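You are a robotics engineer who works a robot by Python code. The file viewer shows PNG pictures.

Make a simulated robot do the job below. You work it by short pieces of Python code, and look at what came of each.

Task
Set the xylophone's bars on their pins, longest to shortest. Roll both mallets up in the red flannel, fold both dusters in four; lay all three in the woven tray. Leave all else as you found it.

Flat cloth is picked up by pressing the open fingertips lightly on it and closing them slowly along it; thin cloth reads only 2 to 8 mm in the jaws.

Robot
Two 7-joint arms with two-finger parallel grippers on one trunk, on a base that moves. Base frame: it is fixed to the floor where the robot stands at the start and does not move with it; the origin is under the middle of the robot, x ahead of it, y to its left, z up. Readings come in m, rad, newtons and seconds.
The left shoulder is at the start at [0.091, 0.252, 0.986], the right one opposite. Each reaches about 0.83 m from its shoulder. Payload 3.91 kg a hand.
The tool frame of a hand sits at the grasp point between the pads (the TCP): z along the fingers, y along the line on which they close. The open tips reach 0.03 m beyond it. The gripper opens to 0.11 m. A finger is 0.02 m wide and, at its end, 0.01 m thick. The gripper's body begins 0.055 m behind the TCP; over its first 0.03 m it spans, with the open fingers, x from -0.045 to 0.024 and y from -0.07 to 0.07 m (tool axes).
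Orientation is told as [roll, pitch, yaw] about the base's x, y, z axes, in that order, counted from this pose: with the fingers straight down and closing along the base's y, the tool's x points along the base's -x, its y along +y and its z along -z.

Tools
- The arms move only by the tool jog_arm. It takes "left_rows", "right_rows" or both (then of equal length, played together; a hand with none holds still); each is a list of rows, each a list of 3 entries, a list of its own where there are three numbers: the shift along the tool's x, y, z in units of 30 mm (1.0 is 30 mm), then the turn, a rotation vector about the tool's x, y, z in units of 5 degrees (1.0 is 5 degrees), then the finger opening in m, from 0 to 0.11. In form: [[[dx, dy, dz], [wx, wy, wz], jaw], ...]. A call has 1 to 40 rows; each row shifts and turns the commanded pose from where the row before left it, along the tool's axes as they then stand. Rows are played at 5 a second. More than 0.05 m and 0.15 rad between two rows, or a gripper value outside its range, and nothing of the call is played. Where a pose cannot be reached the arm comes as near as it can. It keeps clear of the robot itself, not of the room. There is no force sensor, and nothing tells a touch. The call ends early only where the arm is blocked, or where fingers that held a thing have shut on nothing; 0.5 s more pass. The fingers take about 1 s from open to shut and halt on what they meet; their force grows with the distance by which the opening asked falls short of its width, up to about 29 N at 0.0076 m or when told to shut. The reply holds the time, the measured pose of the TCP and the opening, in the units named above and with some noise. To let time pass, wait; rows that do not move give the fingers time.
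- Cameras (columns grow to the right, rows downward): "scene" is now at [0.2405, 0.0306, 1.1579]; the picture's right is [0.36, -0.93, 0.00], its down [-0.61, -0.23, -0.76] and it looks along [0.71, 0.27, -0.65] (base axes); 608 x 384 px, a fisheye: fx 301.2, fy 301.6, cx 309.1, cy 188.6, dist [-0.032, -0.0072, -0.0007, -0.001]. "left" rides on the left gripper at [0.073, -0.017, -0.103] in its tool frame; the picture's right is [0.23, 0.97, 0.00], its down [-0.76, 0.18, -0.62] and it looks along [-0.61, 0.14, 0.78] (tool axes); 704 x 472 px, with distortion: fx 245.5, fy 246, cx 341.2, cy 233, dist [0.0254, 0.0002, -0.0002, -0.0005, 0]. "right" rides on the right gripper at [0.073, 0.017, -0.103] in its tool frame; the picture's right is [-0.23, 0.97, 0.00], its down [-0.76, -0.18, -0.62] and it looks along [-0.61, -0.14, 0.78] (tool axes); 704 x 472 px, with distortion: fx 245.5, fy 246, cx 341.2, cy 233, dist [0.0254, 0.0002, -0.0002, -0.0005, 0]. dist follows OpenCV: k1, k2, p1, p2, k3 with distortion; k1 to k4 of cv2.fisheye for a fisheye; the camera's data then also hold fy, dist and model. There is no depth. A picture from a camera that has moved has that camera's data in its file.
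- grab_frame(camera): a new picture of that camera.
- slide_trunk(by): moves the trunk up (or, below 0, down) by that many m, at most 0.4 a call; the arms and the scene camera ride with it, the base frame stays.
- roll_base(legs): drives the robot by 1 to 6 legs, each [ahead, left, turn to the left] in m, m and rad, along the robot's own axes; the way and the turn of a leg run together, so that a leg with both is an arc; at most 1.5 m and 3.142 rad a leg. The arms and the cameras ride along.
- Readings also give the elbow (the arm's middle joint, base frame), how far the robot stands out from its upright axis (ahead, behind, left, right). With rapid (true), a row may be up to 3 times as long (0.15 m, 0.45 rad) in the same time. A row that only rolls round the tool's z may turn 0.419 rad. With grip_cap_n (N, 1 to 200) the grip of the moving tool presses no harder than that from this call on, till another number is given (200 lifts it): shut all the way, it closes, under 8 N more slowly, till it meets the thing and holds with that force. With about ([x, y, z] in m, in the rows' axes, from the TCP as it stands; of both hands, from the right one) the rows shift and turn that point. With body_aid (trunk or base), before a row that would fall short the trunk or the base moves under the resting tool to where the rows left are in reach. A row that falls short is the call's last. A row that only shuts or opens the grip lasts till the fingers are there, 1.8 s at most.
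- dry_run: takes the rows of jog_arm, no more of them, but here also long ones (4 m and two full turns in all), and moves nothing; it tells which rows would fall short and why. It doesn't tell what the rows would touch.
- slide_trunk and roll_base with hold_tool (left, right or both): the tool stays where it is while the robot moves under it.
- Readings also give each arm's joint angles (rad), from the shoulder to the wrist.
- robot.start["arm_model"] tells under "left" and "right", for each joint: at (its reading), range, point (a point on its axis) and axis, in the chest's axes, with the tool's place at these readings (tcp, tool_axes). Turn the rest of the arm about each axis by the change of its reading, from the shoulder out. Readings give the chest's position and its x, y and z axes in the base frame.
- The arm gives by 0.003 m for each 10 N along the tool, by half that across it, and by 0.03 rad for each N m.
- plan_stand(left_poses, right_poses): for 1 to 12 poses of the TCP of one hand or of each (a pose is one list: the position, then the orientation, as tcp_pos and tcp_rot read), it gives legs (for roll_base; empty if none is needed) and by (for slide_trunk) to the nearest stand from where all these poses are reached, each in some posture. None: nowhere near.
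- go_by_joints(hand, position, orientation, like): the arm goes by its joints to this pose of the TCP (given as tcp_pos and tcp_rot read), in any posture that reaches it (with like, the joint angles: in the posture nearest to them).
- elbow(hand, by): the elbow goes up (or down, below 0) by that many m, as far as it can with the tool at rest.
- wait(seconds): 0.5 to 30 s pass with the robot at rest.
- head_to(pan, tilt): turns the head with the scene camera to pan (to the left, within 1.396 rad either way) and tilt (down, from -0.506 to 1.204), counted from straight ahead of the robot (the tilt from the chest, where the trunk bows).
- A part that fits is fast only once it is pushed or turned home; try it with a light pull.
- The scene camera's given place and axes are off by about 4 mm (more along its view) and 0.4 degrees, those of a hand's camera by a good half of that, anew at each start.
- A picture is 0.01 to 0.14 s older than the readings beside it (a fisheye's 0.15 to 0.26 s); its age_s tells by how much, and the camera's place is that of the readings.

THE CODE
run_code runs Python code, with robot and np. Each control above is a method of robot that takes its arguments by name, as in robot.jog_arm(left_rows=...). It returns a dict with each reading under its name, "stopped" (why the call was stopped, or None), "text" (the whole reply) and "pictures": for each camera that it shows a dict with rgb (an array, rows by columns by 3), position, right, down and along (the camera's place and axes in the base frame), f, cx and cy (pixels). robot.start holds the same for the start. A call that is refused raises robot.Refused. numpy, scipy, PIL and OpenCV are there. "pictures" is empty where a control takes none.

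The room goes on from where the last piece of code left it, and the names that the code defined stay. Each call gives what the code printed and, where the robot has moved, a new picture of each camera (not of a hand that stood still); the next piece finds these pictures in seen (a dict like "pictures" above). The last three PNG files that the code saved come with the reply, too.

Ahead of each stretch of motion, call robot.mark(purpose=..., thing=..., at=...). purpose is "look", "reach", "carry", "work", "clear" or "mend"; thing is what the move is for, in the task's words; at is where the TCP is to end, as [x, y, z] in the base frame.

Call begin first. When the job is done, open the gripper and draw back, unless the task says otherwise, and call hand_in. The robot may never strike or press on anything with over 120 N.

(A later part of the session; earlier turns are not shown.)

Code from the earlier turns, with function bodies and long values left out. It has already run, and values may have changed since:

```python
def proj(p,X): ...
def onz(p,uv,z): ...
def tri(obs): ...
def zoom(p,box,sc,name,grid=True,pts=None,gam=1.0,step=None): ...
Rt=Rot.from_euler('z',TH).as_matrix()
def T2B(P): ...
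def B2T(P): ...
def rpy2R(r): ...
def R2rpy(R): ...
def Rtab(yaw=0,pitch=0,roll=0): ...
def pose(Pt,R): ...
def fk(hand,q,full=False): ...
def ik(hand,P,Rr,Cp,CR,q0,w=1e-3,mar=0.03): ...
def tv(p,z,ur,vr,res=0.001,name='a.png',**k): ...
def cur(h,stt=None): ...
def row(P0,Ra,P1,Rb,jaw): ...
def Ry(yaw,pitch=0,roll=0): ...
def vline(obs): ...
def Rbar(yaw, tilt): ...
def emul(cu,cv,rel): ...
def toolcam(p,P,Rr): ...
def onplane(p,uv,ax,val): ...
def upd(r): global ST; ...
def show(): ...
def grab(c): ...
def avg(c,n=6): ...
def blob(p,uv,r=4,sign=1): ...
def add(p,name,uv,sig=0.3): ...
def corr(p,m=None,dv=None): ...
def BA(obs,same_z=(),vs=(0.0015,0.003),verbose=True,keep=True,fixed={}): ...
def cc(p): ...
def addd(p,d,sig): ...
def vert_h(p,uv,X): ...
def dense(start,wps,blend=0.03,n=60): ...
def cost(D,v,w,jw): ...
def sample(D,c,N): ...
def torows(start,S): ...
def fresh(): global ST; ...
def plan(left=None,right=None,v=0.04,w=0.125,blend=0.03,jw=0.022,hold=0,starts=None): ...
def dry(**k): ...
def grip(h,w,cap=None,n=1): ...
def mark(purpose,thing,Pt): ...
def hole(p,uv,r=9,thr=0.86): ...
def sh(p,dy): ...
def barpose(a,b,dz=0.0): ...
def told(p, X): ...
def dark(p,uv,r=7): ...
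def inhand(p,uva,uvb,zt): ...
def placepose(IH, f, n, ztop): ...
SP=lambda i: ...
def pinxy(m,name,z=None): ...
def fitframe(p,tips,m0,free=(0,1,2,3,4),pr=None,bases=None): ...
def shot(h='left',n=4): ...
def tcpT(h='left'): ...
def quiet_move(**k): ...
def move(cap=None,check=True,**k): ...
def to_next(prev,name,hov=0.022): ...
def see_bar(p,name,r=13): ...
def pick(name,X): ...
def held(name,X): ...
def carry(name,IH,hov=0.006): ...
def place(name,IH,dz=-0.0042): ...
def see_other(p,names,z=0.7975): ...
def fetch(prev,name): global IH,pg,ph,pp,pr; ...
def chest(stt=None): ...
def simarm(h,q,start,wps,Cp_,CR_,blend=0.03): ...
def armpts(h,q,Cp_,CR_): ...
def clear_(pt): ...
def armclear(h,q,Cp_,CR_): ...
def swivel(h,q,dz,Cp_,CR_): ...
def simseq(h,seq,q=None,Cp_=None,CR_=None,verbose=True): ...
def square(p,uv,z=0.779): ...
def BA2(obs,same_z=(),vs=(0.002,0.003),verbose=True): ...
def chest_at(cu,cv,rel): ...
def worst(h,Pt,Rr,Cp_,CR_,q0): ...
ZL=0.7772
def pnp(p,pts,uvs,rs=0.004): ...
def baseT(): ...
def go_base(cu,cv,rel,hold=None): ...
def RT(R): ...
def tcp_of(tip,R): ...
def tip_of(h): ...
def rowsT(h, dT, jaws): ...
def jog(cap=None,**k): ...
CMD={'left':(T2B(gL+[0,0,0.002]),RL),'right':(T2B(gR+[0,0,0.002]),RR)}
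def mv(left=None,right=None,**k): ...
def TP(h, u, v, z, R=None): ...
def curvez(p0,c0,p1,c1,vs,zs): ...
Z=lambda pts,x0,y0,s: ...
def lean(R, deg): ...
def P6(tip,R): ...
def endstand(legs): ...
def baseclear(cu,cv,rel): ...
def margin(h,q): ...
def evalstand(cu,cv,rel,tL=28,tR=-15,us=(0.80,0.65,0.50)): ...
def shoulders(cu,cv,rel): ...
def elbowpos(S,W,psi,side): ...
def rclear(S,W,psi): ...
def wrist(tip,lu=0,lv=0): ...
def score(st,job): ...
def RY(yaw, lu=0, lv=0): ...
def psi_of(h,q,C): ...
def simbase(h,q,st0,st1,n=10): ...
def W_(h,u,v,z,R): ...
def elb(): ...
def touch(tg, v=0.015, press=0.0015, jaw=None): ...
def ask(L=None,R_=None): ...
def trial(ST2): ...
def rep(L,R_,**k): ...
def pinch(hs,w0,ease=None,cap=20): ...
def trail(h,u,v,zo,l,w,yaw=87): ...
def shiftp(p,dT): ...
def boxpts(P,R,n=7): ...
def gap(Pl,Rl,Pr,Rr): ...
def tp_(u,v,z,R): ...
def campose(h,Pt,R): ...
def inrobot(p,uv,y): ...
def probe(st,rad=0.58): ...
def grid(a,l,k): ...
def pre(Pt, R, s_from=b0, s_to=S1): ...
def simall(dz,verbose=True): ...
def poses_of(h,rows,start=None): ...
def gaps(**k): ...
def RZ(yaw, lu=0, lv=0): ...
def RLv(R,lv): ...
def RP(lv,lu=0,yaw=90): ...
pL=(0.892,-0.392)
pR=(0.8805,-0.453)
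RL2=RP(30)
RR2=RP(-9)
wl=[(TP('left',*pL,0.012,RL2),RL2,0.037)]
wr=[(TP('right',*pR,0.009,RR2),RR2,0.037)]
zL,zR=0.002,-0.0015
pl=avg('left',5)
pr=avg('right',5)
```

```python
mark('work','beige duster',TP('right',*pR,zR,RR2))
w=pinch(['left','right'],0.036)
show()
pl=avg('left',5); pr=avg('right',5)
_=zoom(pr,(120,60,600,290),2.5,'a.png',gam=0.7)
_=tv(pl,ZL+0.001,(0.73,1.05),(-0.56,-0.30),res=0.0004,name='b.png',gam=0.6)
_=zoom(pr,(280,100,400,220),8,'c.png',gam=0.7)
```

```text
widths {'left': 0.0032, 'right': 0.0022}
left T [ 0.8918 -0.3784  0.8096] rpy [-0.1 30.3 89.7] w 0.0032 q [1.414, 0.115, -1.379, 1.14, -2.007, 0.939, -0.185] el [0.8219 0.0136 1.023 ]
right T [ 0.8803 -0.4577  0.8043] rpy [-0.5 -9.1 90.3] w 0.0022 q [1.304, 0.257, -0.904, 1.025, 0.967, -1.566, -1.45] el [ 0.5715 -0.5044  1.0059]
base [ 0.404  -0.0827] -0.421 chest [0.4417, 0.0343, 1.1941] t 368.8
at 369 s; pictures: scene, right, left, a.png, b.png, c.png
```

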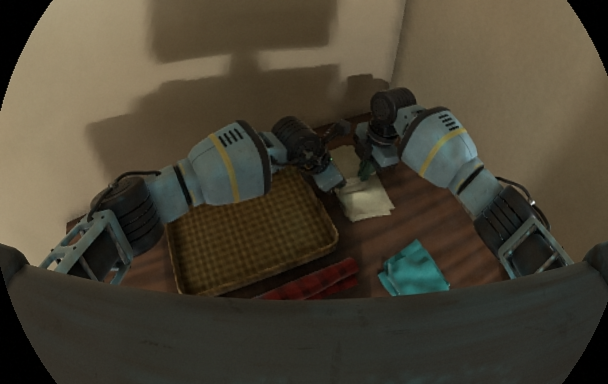

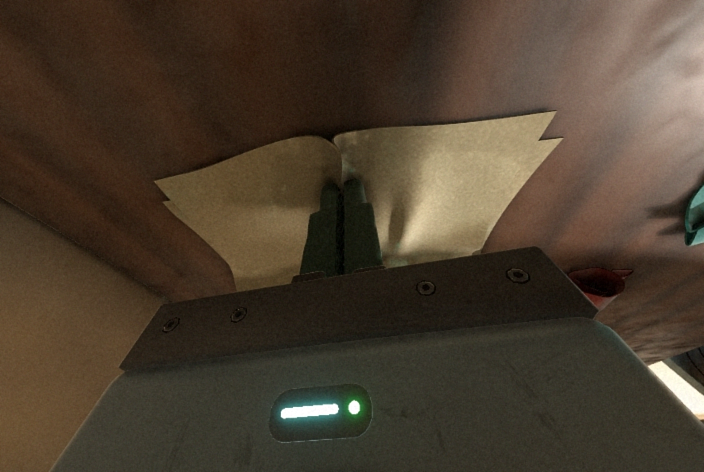

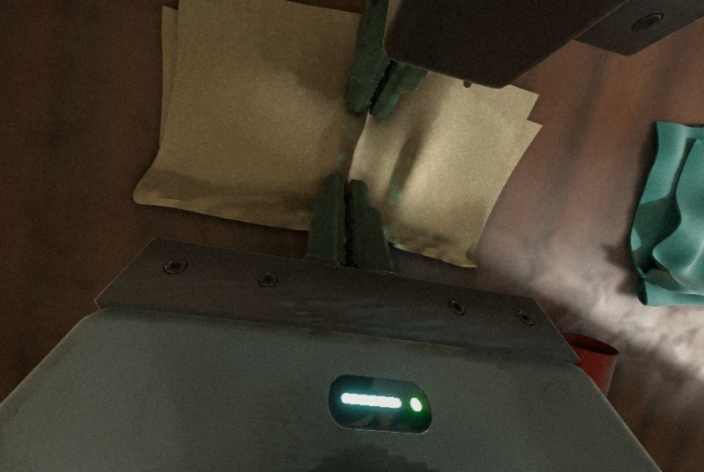

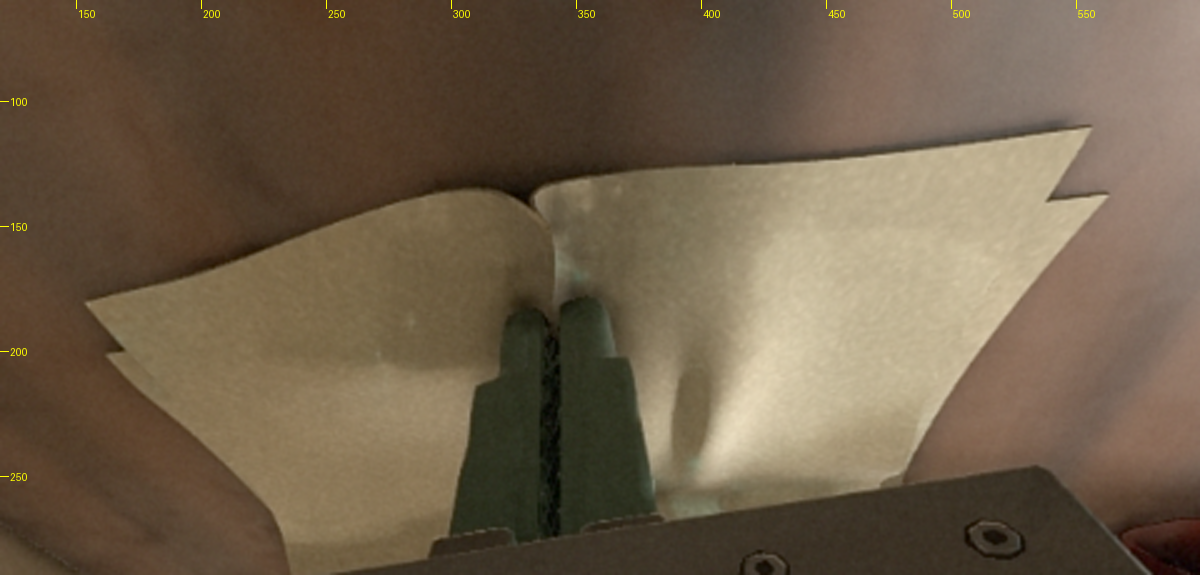

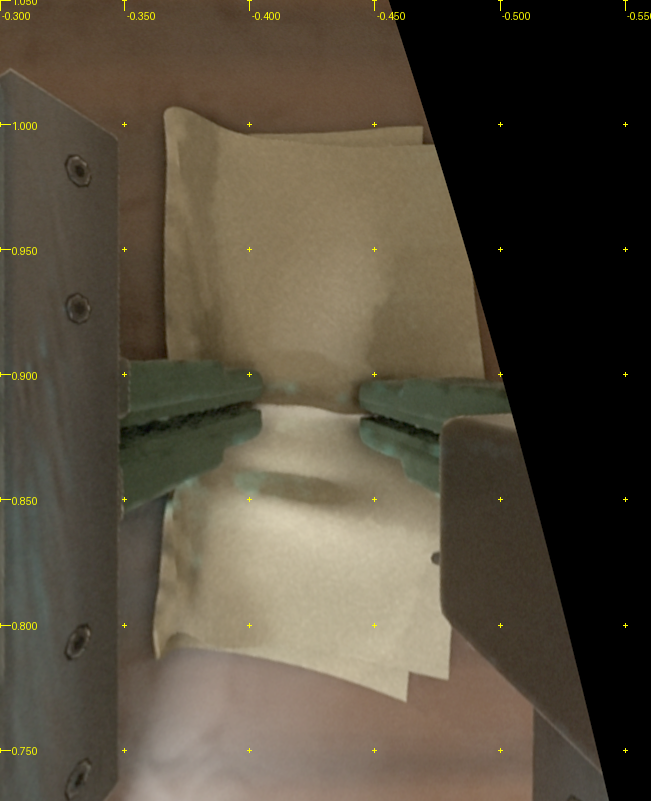

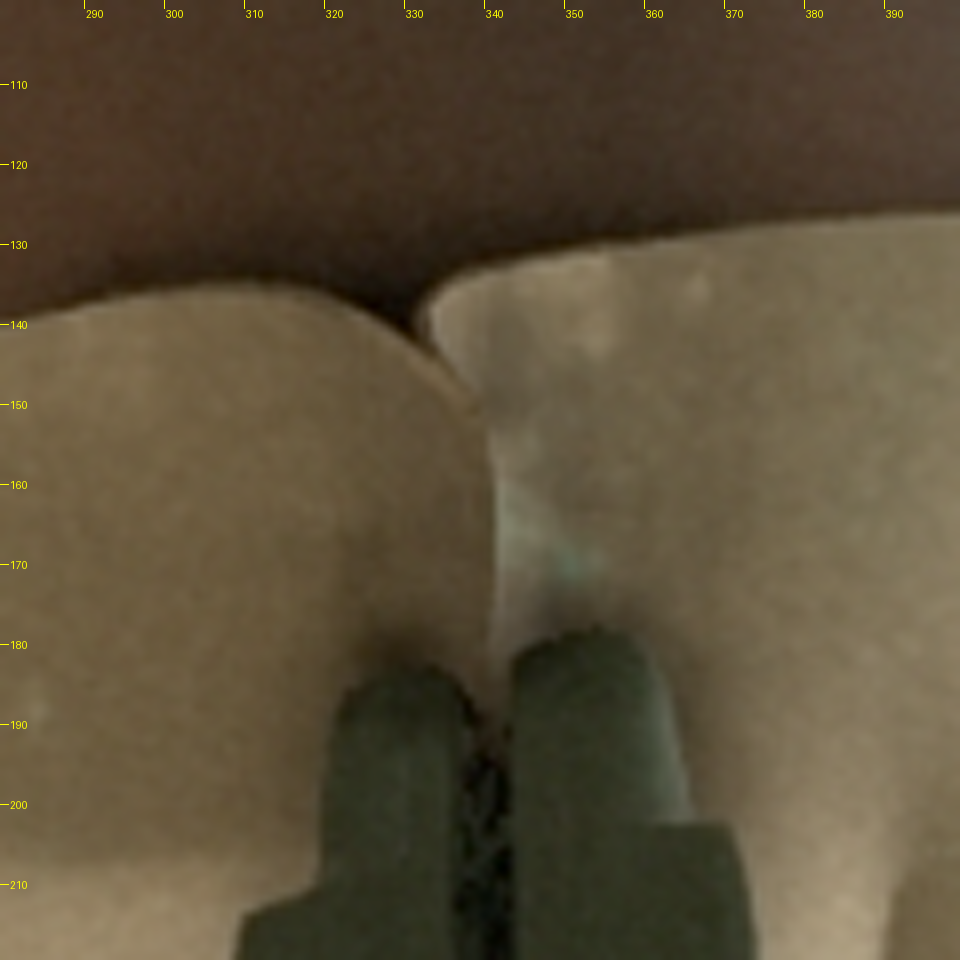

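```python
mark('work','beige duster',TP('right',*pR,0.045,RR2))
r=mv(left=[(TP('left',*pL,0.049,RL2),RL2,0.0)],right=[(TP('right',*pR,0.045,RR2),RR2,0.0)],v=0.015)
show()
pl=avg('left',5); pr=avg('right',5); ps=avg('scene',5)
_=zoom(pr,(150,20,560,290),3,'a.png',gam=0.7)
_=zoom(pl,(130,0,580,280),2.5,'b.png',gam=0.6)
_=zoom(ps,(300,120,420,240),7,'c.png',gam=0.6)
```

```text
left T [ 0.8922 -0.3782  0.8547] rpy [-0.1 30.  89.7] w 0.0032 q [1.475, 0.147, -1.358, 1.237, -1.991, 1.023, -0.124] el [0.835  0.0193 1.042 ]
right T [ 0.8806 -0.4579  0.8489] rpy [-0.3 -9.1 90.1] w 0.0022 q [1.342, 0.283, -0.88, 1.119, 0.991, -1.665, -1.396] el [ 0.5725 -0.5143  1.0178]
base [ 0.404  -0.0827] -0.422 chest [0.4421, 0.0341, 1.1941] t 370.4
at 370 s; pictures: scene, right, left, a.png, b.png, c.png
```

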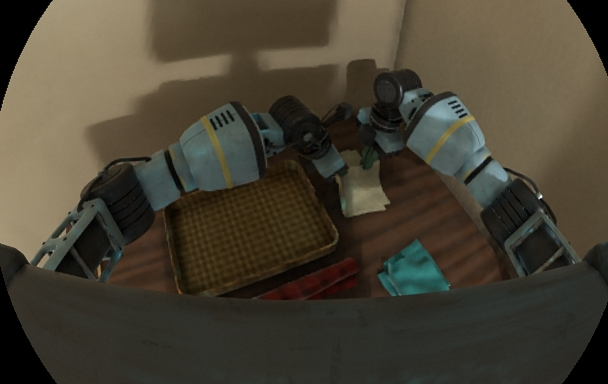

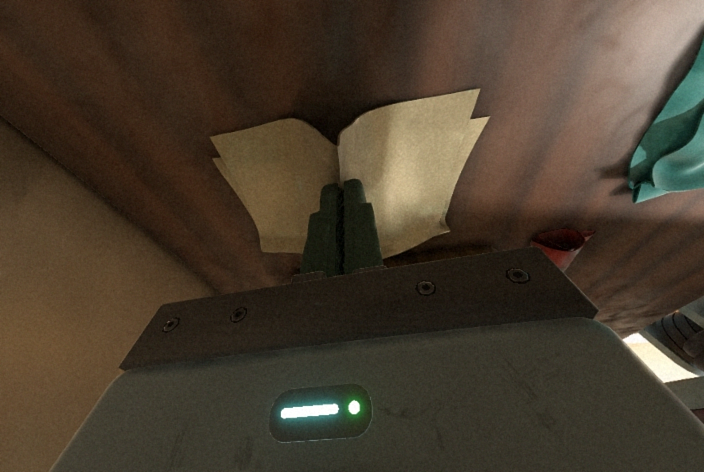

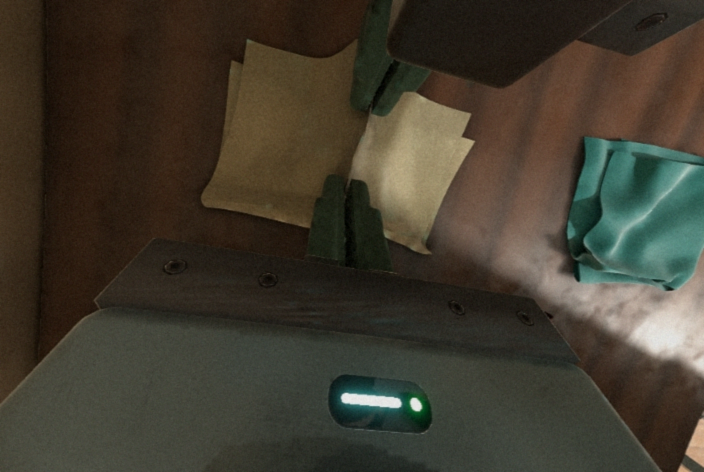

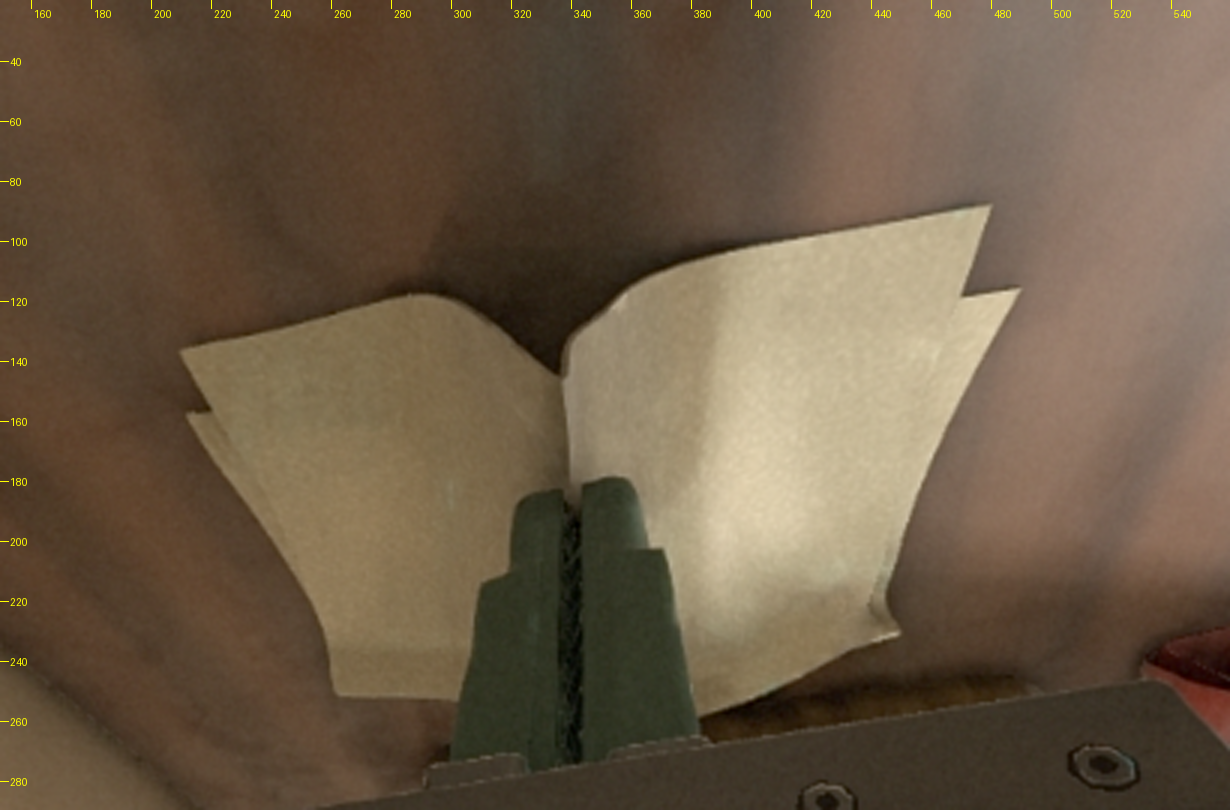

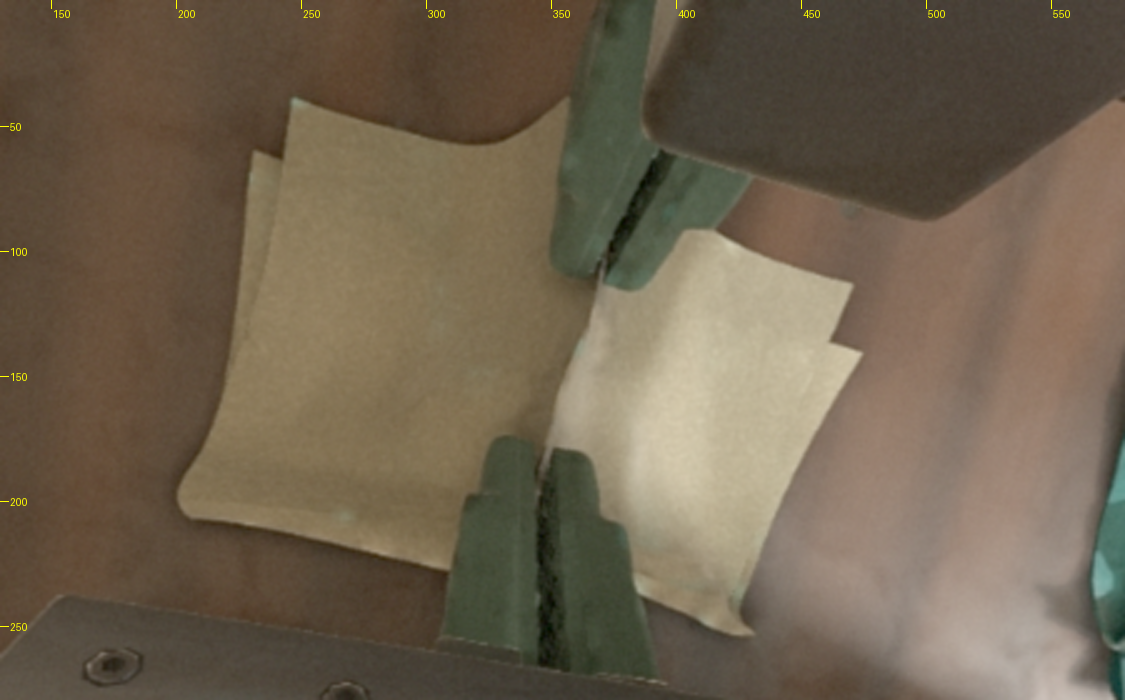

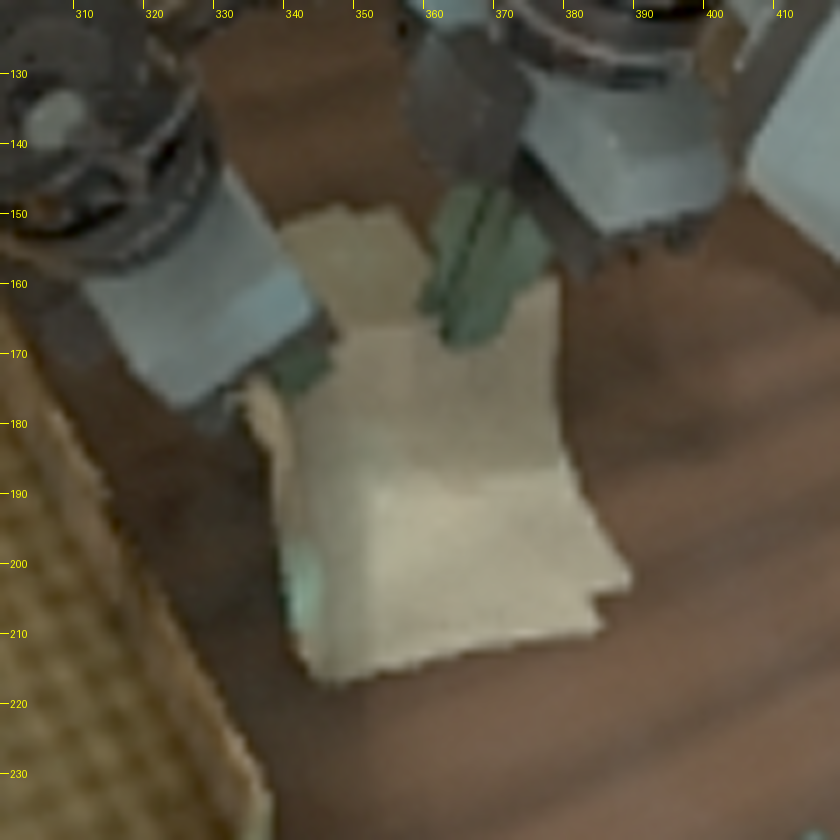

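```python
dLR=(pR[0]-pL[0],pR[1]-pL[1])
def both(u,v,z,lu,jaw=0.0,dz=-0.004,lvL=30,lvR=-9):
    a=RP(lvL,lu); b=RP(lvR,lu)
    return (TP('left',u,v,z,a),a,jaw),(TP('right',u+dLR[0],v+dLR[1],z+dz,b),b,jaw)
W2=[both(pL[0],pL[1],0.10,1),both(pL[0]+0.003,pL[1]+0.005,0.16,6)]
wl=[x[0] for x in W2]; wr=[x[1] for x in W2]
_=simseq('right',[(x[0],x[1]) for x in wr])
mark('work','beige duster',wr[-1][0])
r=mv(left=wl,right=wr,v=0.018)
show(); elb()
r=upd(robot.wait(seconds=0.5)) if False else r
pl=avg('left',3); pr=avg('right',3); ps=avg('scene',3)
_=zoom(pr,(200,0,500,290),3,'a.png',gam=0.7)
_=zoom(pl,(200,0,500,280),3,'b.png',gam=0.6)
_=zoom(ps,(300,90,430,220),7,'c.png',gam=0.6)
```

```text
r [ 0.88  -0.458  0.899] q [ 1.39  0.31 -0.85  1.21  1.03 -1.76 -1.34] el [ 0.57 -0.52  1.03] clear 0.060 err 0.000
r [ 0.88  -0.453  0.959] q [ 1.43  0.34 -0.8   1.36  1.05 -1.81 -1.27] el [ 0.57 -0.54  1.05] clear 0.048 err 0.000
left T [ 0.8926 -0.3725  0.9657] rpy [-6.8 30.  86.4] w 0.0032 q [1.637, 0.202, -1.316, 1.452, -2.009, 1.194, 0.019] el [0.8591 0.0294 1.0939]
right T [ 0.8796 -0.4526  0.9601] rpy [-6.1 -8.8 90.8] w 0.0022 q [1.426, 0.34, -0.798, 1.361, 1.045, -1.819, -1.267] el [ 0.5731 -0.5364  1.0459]
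base [ 0.404  -0.0827] -0.422 chest [0.442, 0.0343, 1.1941] t 372.6
psi 48 clear 0.048
at 374 s; pictures: scene, right, left, a.png, b.png, c.png
```

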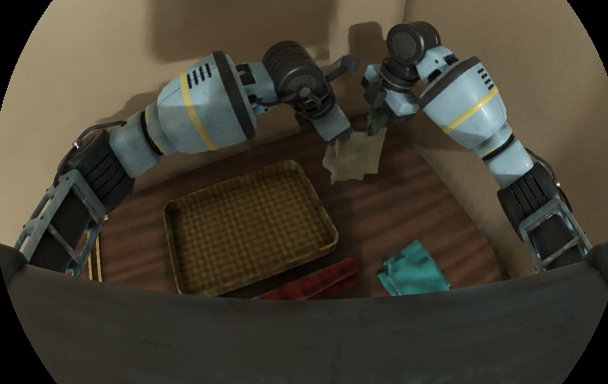

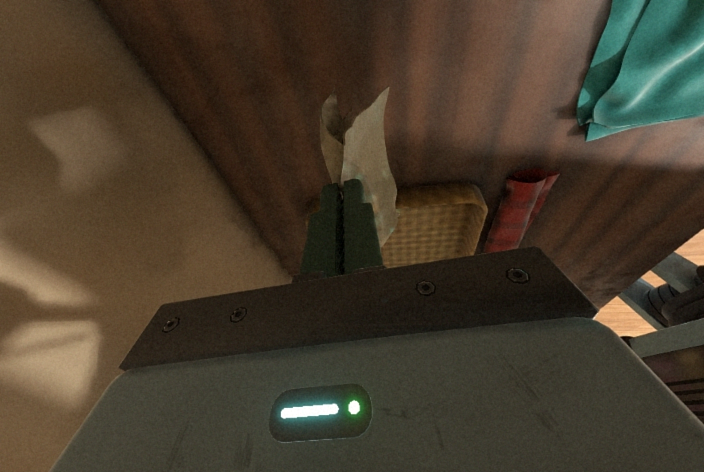

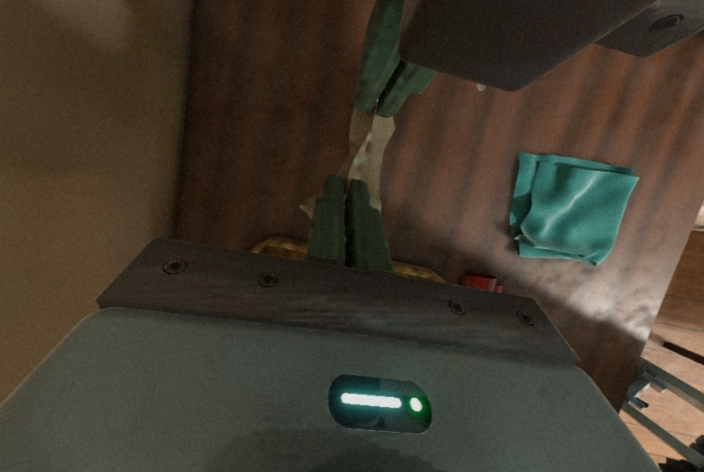

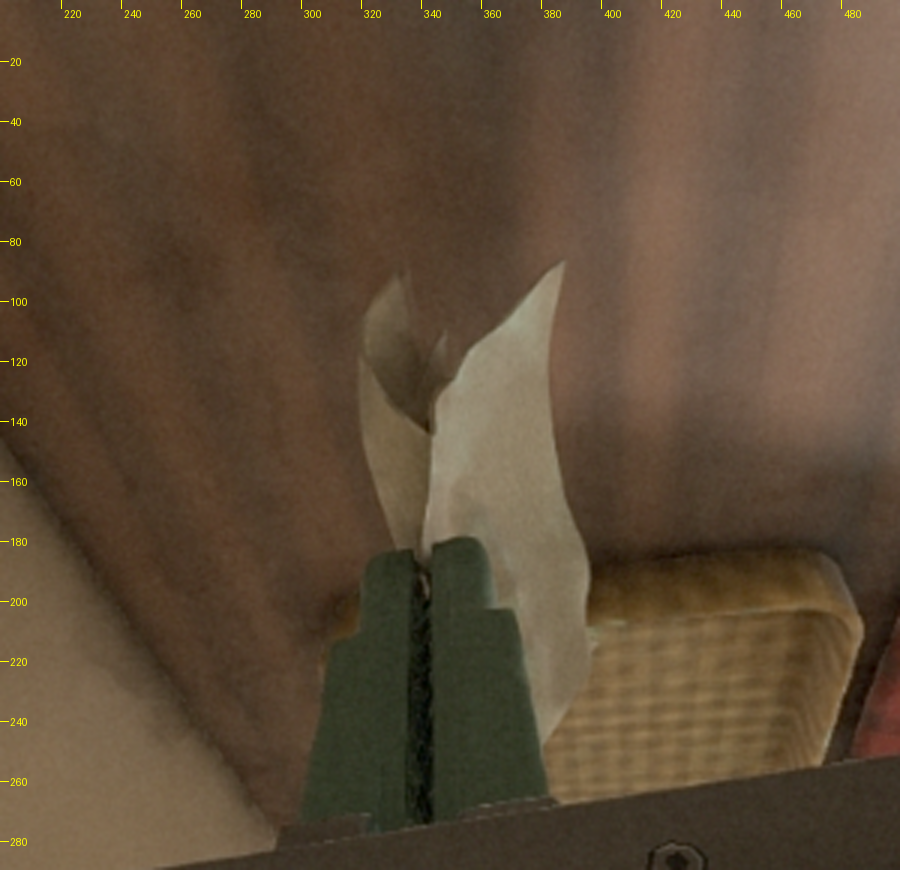

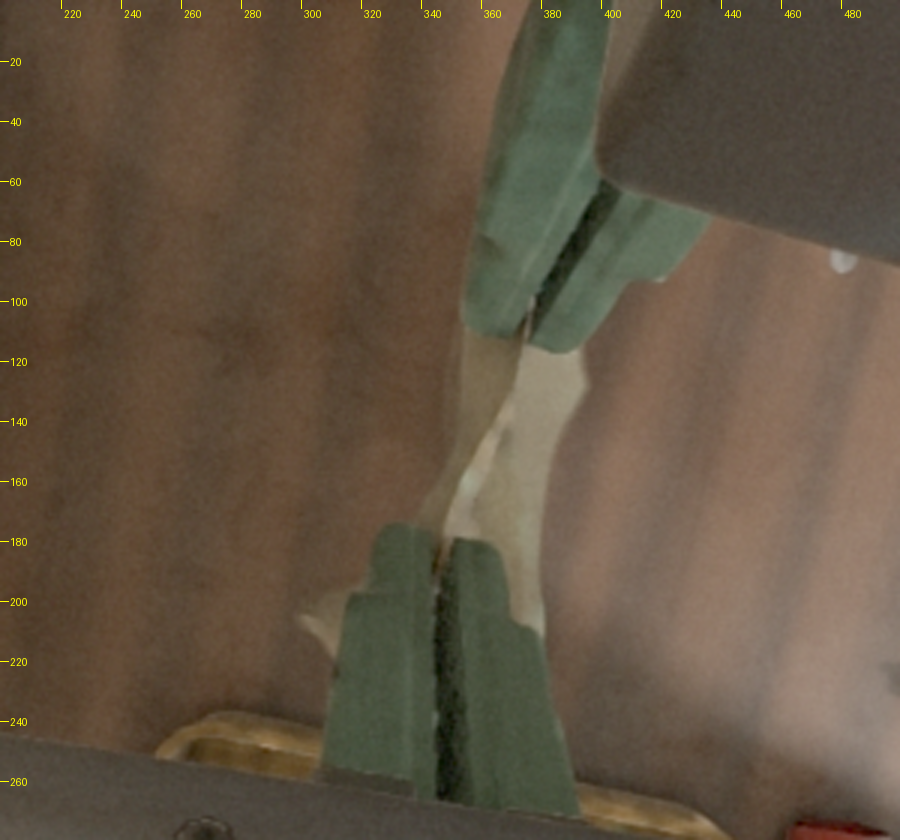

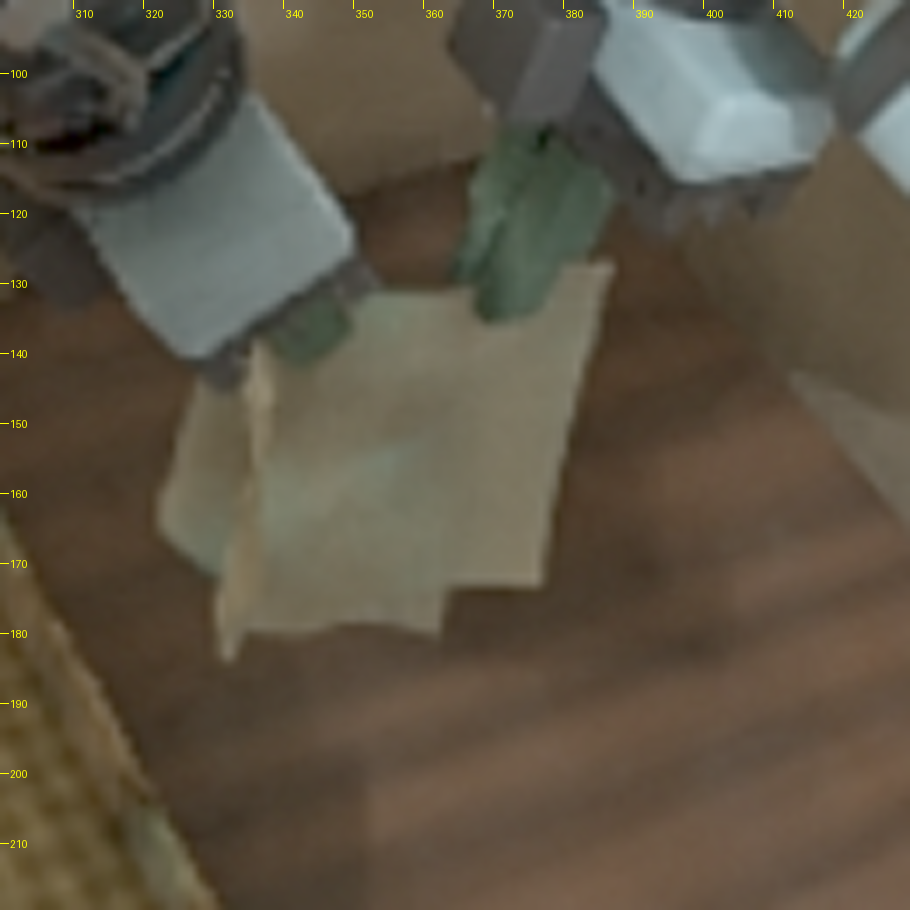

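```python
_=tv(pr,0.774+0.045,(0.70,1.05),(-0.42,0.08),res=0.0006,name='a.png')
_=tv(pl,ZL+0.045,(0.70,1.05),(-0.42,-0.2),res=0.0005,name='b.png',gam=0.6)
_=tv(ps,0.777+0.045,(0.65,1.10),(-0.52,0.12),res=0.0006,name='c.png')
print(B2T(pr['position']),B2T(pl['position']),B2T(ps['position']))
```

```text
[ 0.8528 -0.5411  1.048 ] [ 0.8963 -0.3843  1.0914] [ 0.5517 -0.1515  1.3533]
at 374 s; pictures: a.png, b.png, c.png
```

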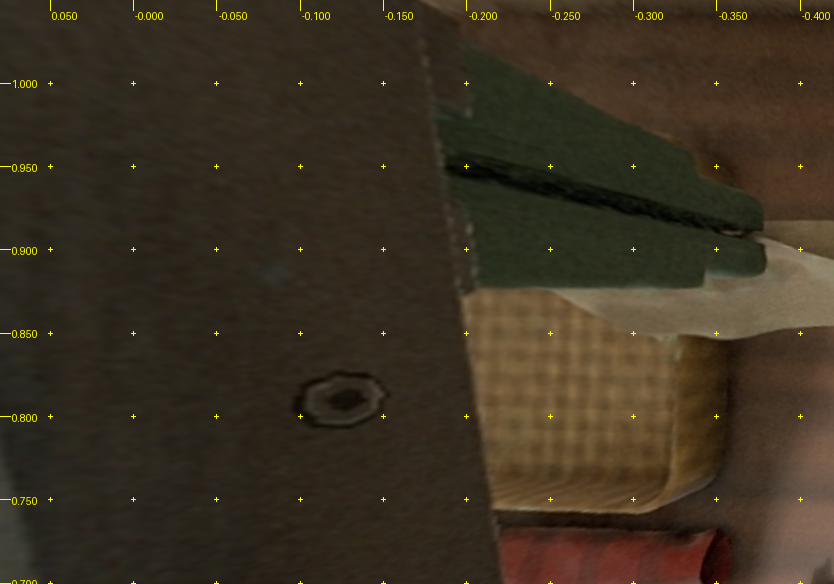

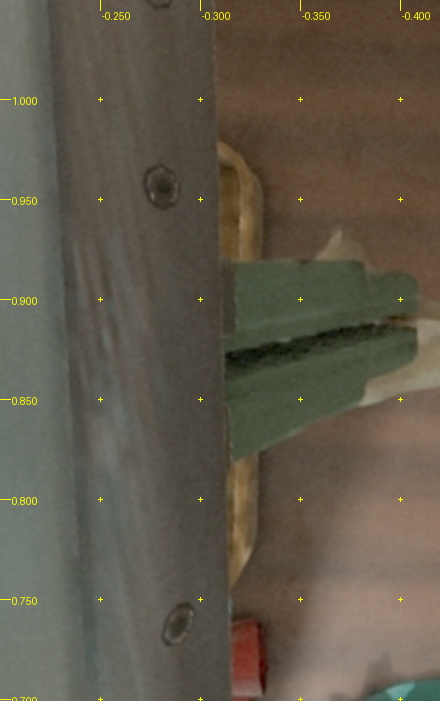

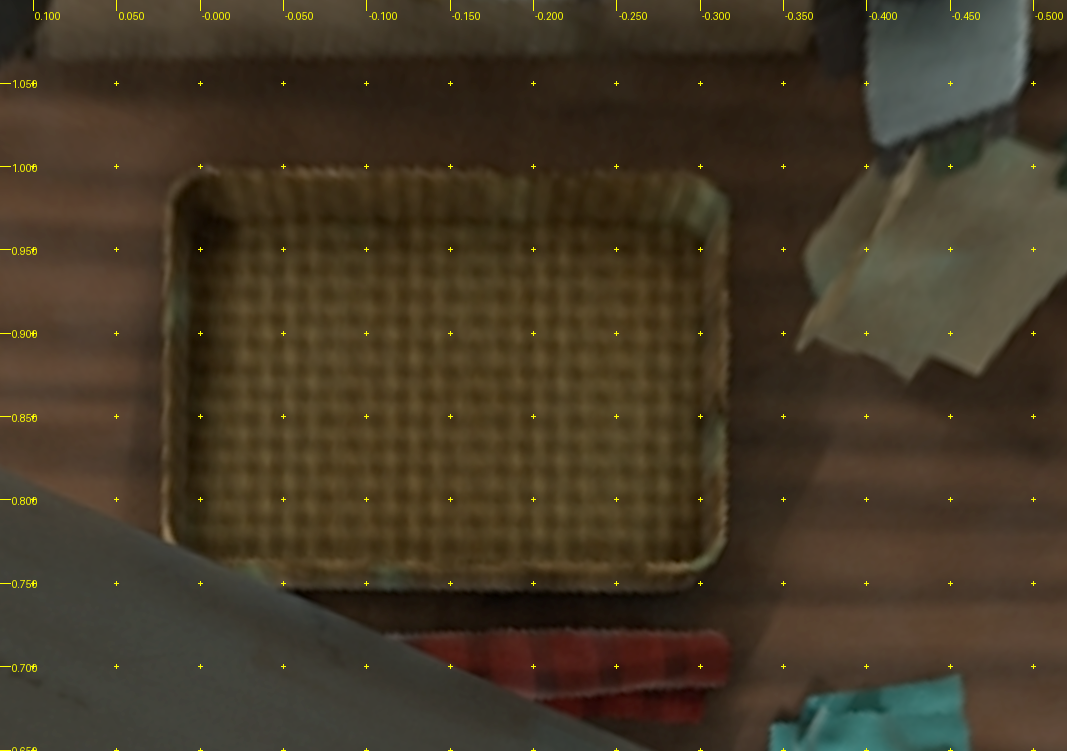

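```python
vT=-0.192
W2=[both(0.89,-0.37,0.185,10),both(0.83,-0.24,0.187,15),both(0.805,vT,0.155,15),both(0.822,vT,0.126,14),both(0.865,vT,0.110,12),both(0.905,vT,0.082,10),both(0.936,vT,0.047,8),both(0.957,vT,0.022,7)]
wl=[x[0] for x in W2]; wr=[x[1] for x in W2]
_=simseq('right',[(x[0],x[1]) for x in wr]); _=simseq('left',[(x[0],x[1]) for x in wl])
_=gaps(left=wl,right=wr,v=0.025); _=dry(left=wl,right=wr,v=0.025)
```

```text
r [ 0.873 -0.436  0.984] q [ 1.41  0.36 -0.77  1.49  1.05 -1.83 -1.2 ] el [ 0.57 -0.54  1.04] clear 0.045 err 0.000
r [ 0.811 -0.306  0.985] q [ 1.28  0.27 -0.85  1.92  0.95 -1.89 -0.81] el [ 0.57 -0.51  1.  ] clear 0.045 err 0.000
r [ 0.786 -0.258  0.953] q [ 1.2   0.22 -0.95  2.    0.85 -1.88 -0.71] el [ 0.56 -0.49  0.98] clear 0.078 err 0.000
r [ 0.803 -0.258  0.925] q [ 1.19  0.21 -0.98  1.9   0.82 -1.8  -0.77] el [ 0.56 -0.48  0.97] clear 0.100 err 0.000
r [ 0.847 -0.258  0.909] q [ 1.24  0.14 -0.98  1.67  0.83 -1.73 -0.86] el [ 0.58 -0.46  0.98] clear 0.104 err 0.000
r [ 0.888 -0.258  0.881] q [ 1.28  0.06 -1.    1.42  0.83 -1.64 -0.97] el [ 0.6  -0.44  0.99] clear 0.121 err 0.000
r [ 0.92  -0.258  0.846] q [ 1.31 -0.03 -1.01  1.14  0.83 -1.53 -1.08] el [ 0.61 -0.42  1.  ] clear 0.141 err 0.000
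r [ 0.942 -0.258  0.821] q [ 1.35 -0.12 -1.01  0.91  0.83 -1.44 -1.18] el [ 0.63 -0.39  1.02] clear 0.116 err 0.000
l [ 0.886 -0.355  0.991] q [ 1.67  0.25 -1.32  1.59 -2.06  1.25  0.1 ] el [0.87 0.04 1.11] clear 0.158 err 0.000
l [ 0.823 -0.225  0.992] q [ 1.61  0.6  -1.34  2.2  -2.19  1.36  0.34] el [0.87 0.16 1.1 ] clear 0.152 err 0.000
l [ 0.798 -0.177  0.96 ] q [ 1.52  0.73 -1.39  2.37 -2.3   1.34  0.39] el [0.86 0.21 1.08] clear 0.154 err 0.000
l [ 0.816 -0.177  0.931] q [ 1.48  0.76 -1.41  2.29 -2.33  1.25  0.32] el [0.85 0.22 1.07] clear 0.168 err 0.000
l [ 0.86  -0.177  0.916] q [ 1.48  0.79 -1.4   2.14 -2.23  1.13  0.18] el [0.85 0.23 1.08] clear 0.174 err 0.000
l [ 0.901 -0.177  0.888] q [ 1.46  0.78 -1.41  1.97 -2.14  1.01  0.03] el [0.85 0.22 1.07] clear 0.163 err 0.000
l [ 0.932 -0.177  0.853] q [ 1.44  0.75 -1.42  1.79 -2.06  0.92 -0.12] el [0.85 0.22 1.06] clear 0.125 err 0.000
l [ 0.954 -0.177  0.828] q [ 1.42  0.72 -1.43  1.66 -1.99  0.87 -0.23] el [0.85 0.21 1.05] clear 0.101 err 0.000
gaps [0.011, 0.011, 0.011, 0.011, 0.011, 0.01, 0.01, 0.01, 0.01, 0.01, 0.01, 0.01, 0.011, 0.011, 0.011, 0.011, 0.011, 0.011, 0.011, 0.011]
20 rows: every row is in reach
at 374 s; pictures: scene
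```

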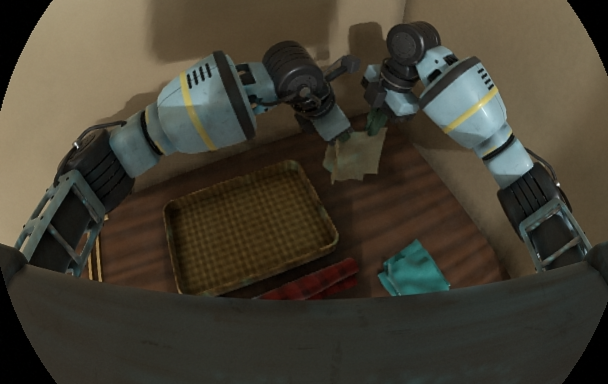

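```python
mark('carry','beige duster',wr[-1][0])
r=mv(left=wl[:3],right=wr[:3],v=0.028)
show(); elb()
pl=avg('left',3); pr=avg('right',3); ps=avg('scene',3)
_=zoom(pr,(150,0,600,290),2.5,'a.png',gam=0.7)
_=tv(pl,ZL+0.006,(0.70,1.05),(-0.40,-0.08),res=0.0005,name='b.png',gam=0.6)
_=tv(pr,0.774+0.006,(0.70,1.05),(-0.40,-0.08),res=0.0005,name='c.png',gam=0.6)
```

```text
left T [ 0.7982 -0.1776  0.9594] rpy [-17.1  28.7  81.4] w 0.0032 q [1.527, 0.73, -1.389, 2.368, -2.299, 1.339, 0.386] el [0.8599 0.205  1.082 ]
right T [ 0.7864 -0.2573  0.9534] rpy [-15.   -8.9  92. ] w 0.0022 q [1.318, 0.284, -1.061, 1.997, 0.955, -1.775, -0.62] el [ 0.5678 -0.5095  1.005 ]
base [ 0.404  -0.0827] -0.422 chest [0.4425, 0.0338, 1.1932] t 376.6
psi 52 clear 0.075
at 377 s; pictures: scene, right, left, a.png, b.png, c.png
```

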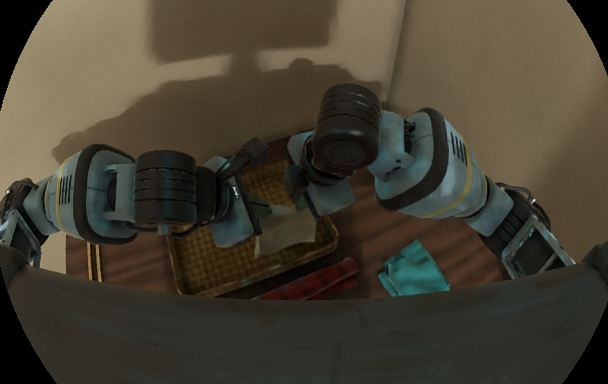

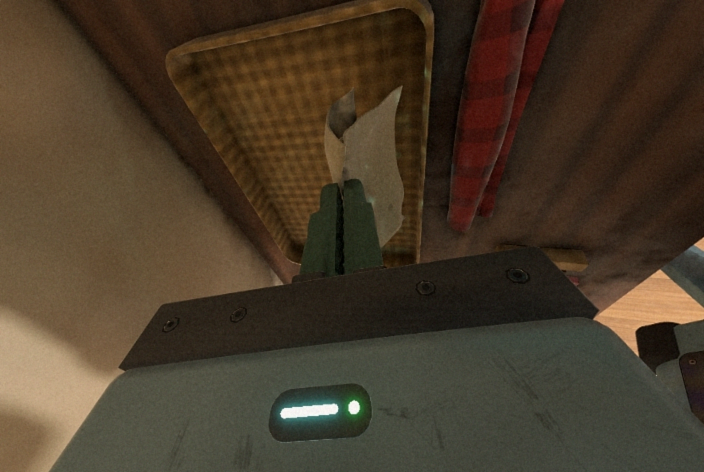

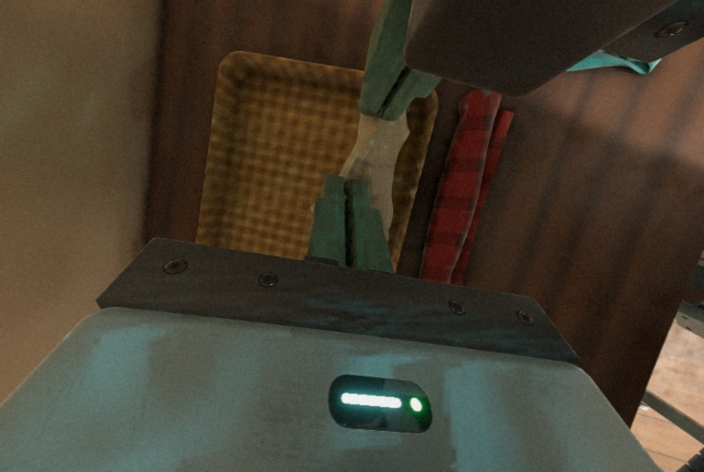

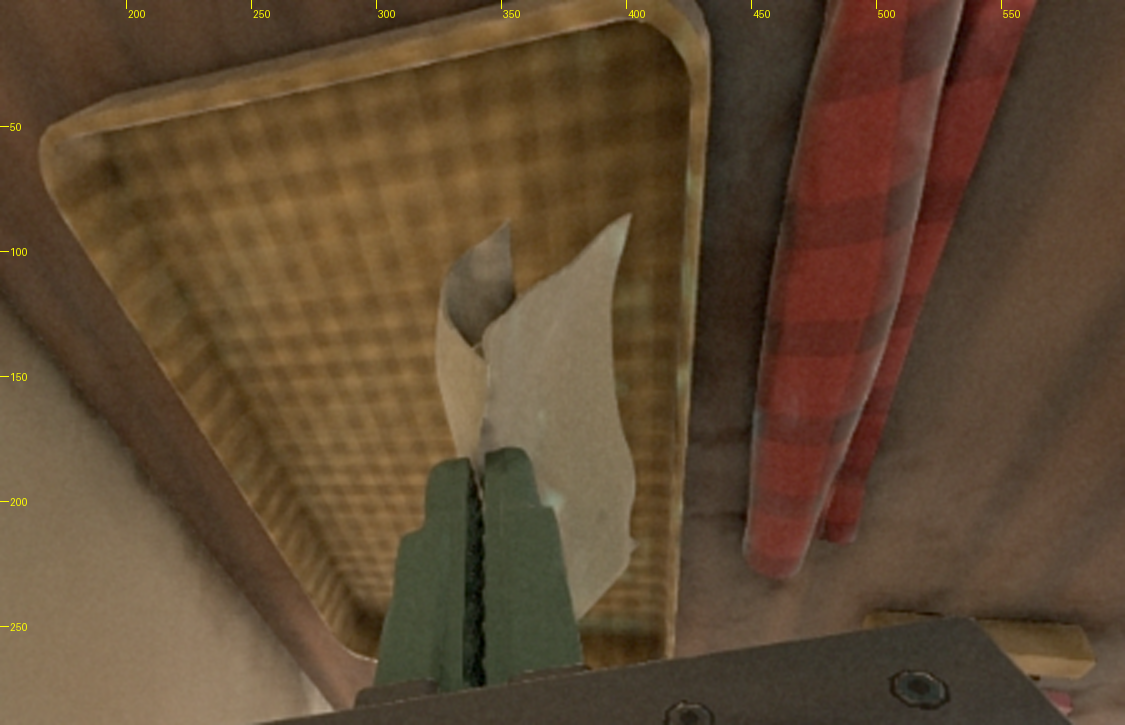

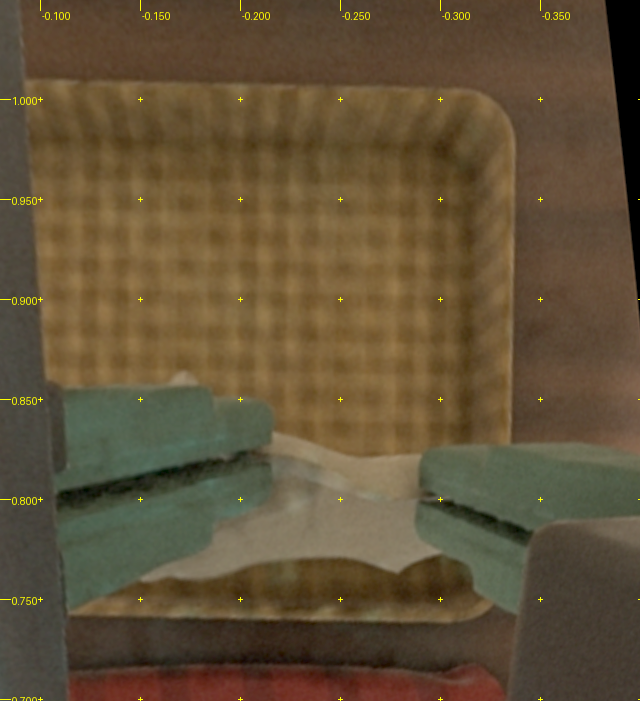

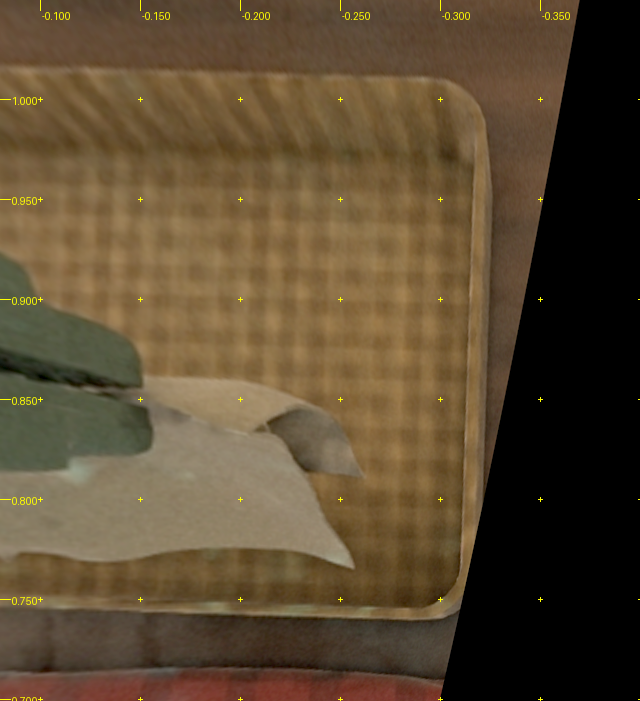

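```python
W2=[both(0.817,vT,0.127,14),both(0.862,vT,0.111,12),both(0.903,vT,0.083,10),both(0.934,vT,0.048,8),both(0.954,vT,0.022,7)]
wl=[x[0] for x in W2]; wr=[x[1] for x in W2]
mark('carry','beige duster',wr[-1][0])
r=mv(left=wl,right=wr,v=0.02,blend=0.02)
show(); print('lag',{h:round(1000*(cur(h)[0][2]-CMD[h][0][2]),1) for h in('left','right')})
pl=avg('left',4); pr=avg('right',4); ps=avg('scene',4)
_=zoom(pr,(220,40,620,290),2.5,'a.png',gam=0.7)
_=tv(pl,ZL+0.010,(0.74,1.02),(-0.36,-0.10),res=0.0004,name='b.png',gam=0.6)
_=zoom(ps,(220,140,350,270),7,'c.png',gam=0.6)
```

```text
left T [ 0.9514 -0.1781  0.8274] rpy [-8.2 29.7 85.6] w 0.0032 q [1.415, 0.717, -1.424, 1.674, -1.998, 0.871, -0.223] el [0.8482 0.2076 1.053 ]
right T [ 0.9381 -0.2575  0.8211] rpy [-7.5 -8.9 91.3] w 0.0022 q [1.388, -0.075, -1.129, 0.946, 0.934, -1.401, -1.124] el [ 0.6295 -0.4052  1.0231]
base [ 0.404  -0.0827] -0.422 chest [0.4422, 0.0339, 1.1934] t 380.0
lag {'left': np.float64(-0.5), 'right': np.float64(-0.2)}
at 380 s; pictures: scene, right, left, a.png, b.png, c.png
```

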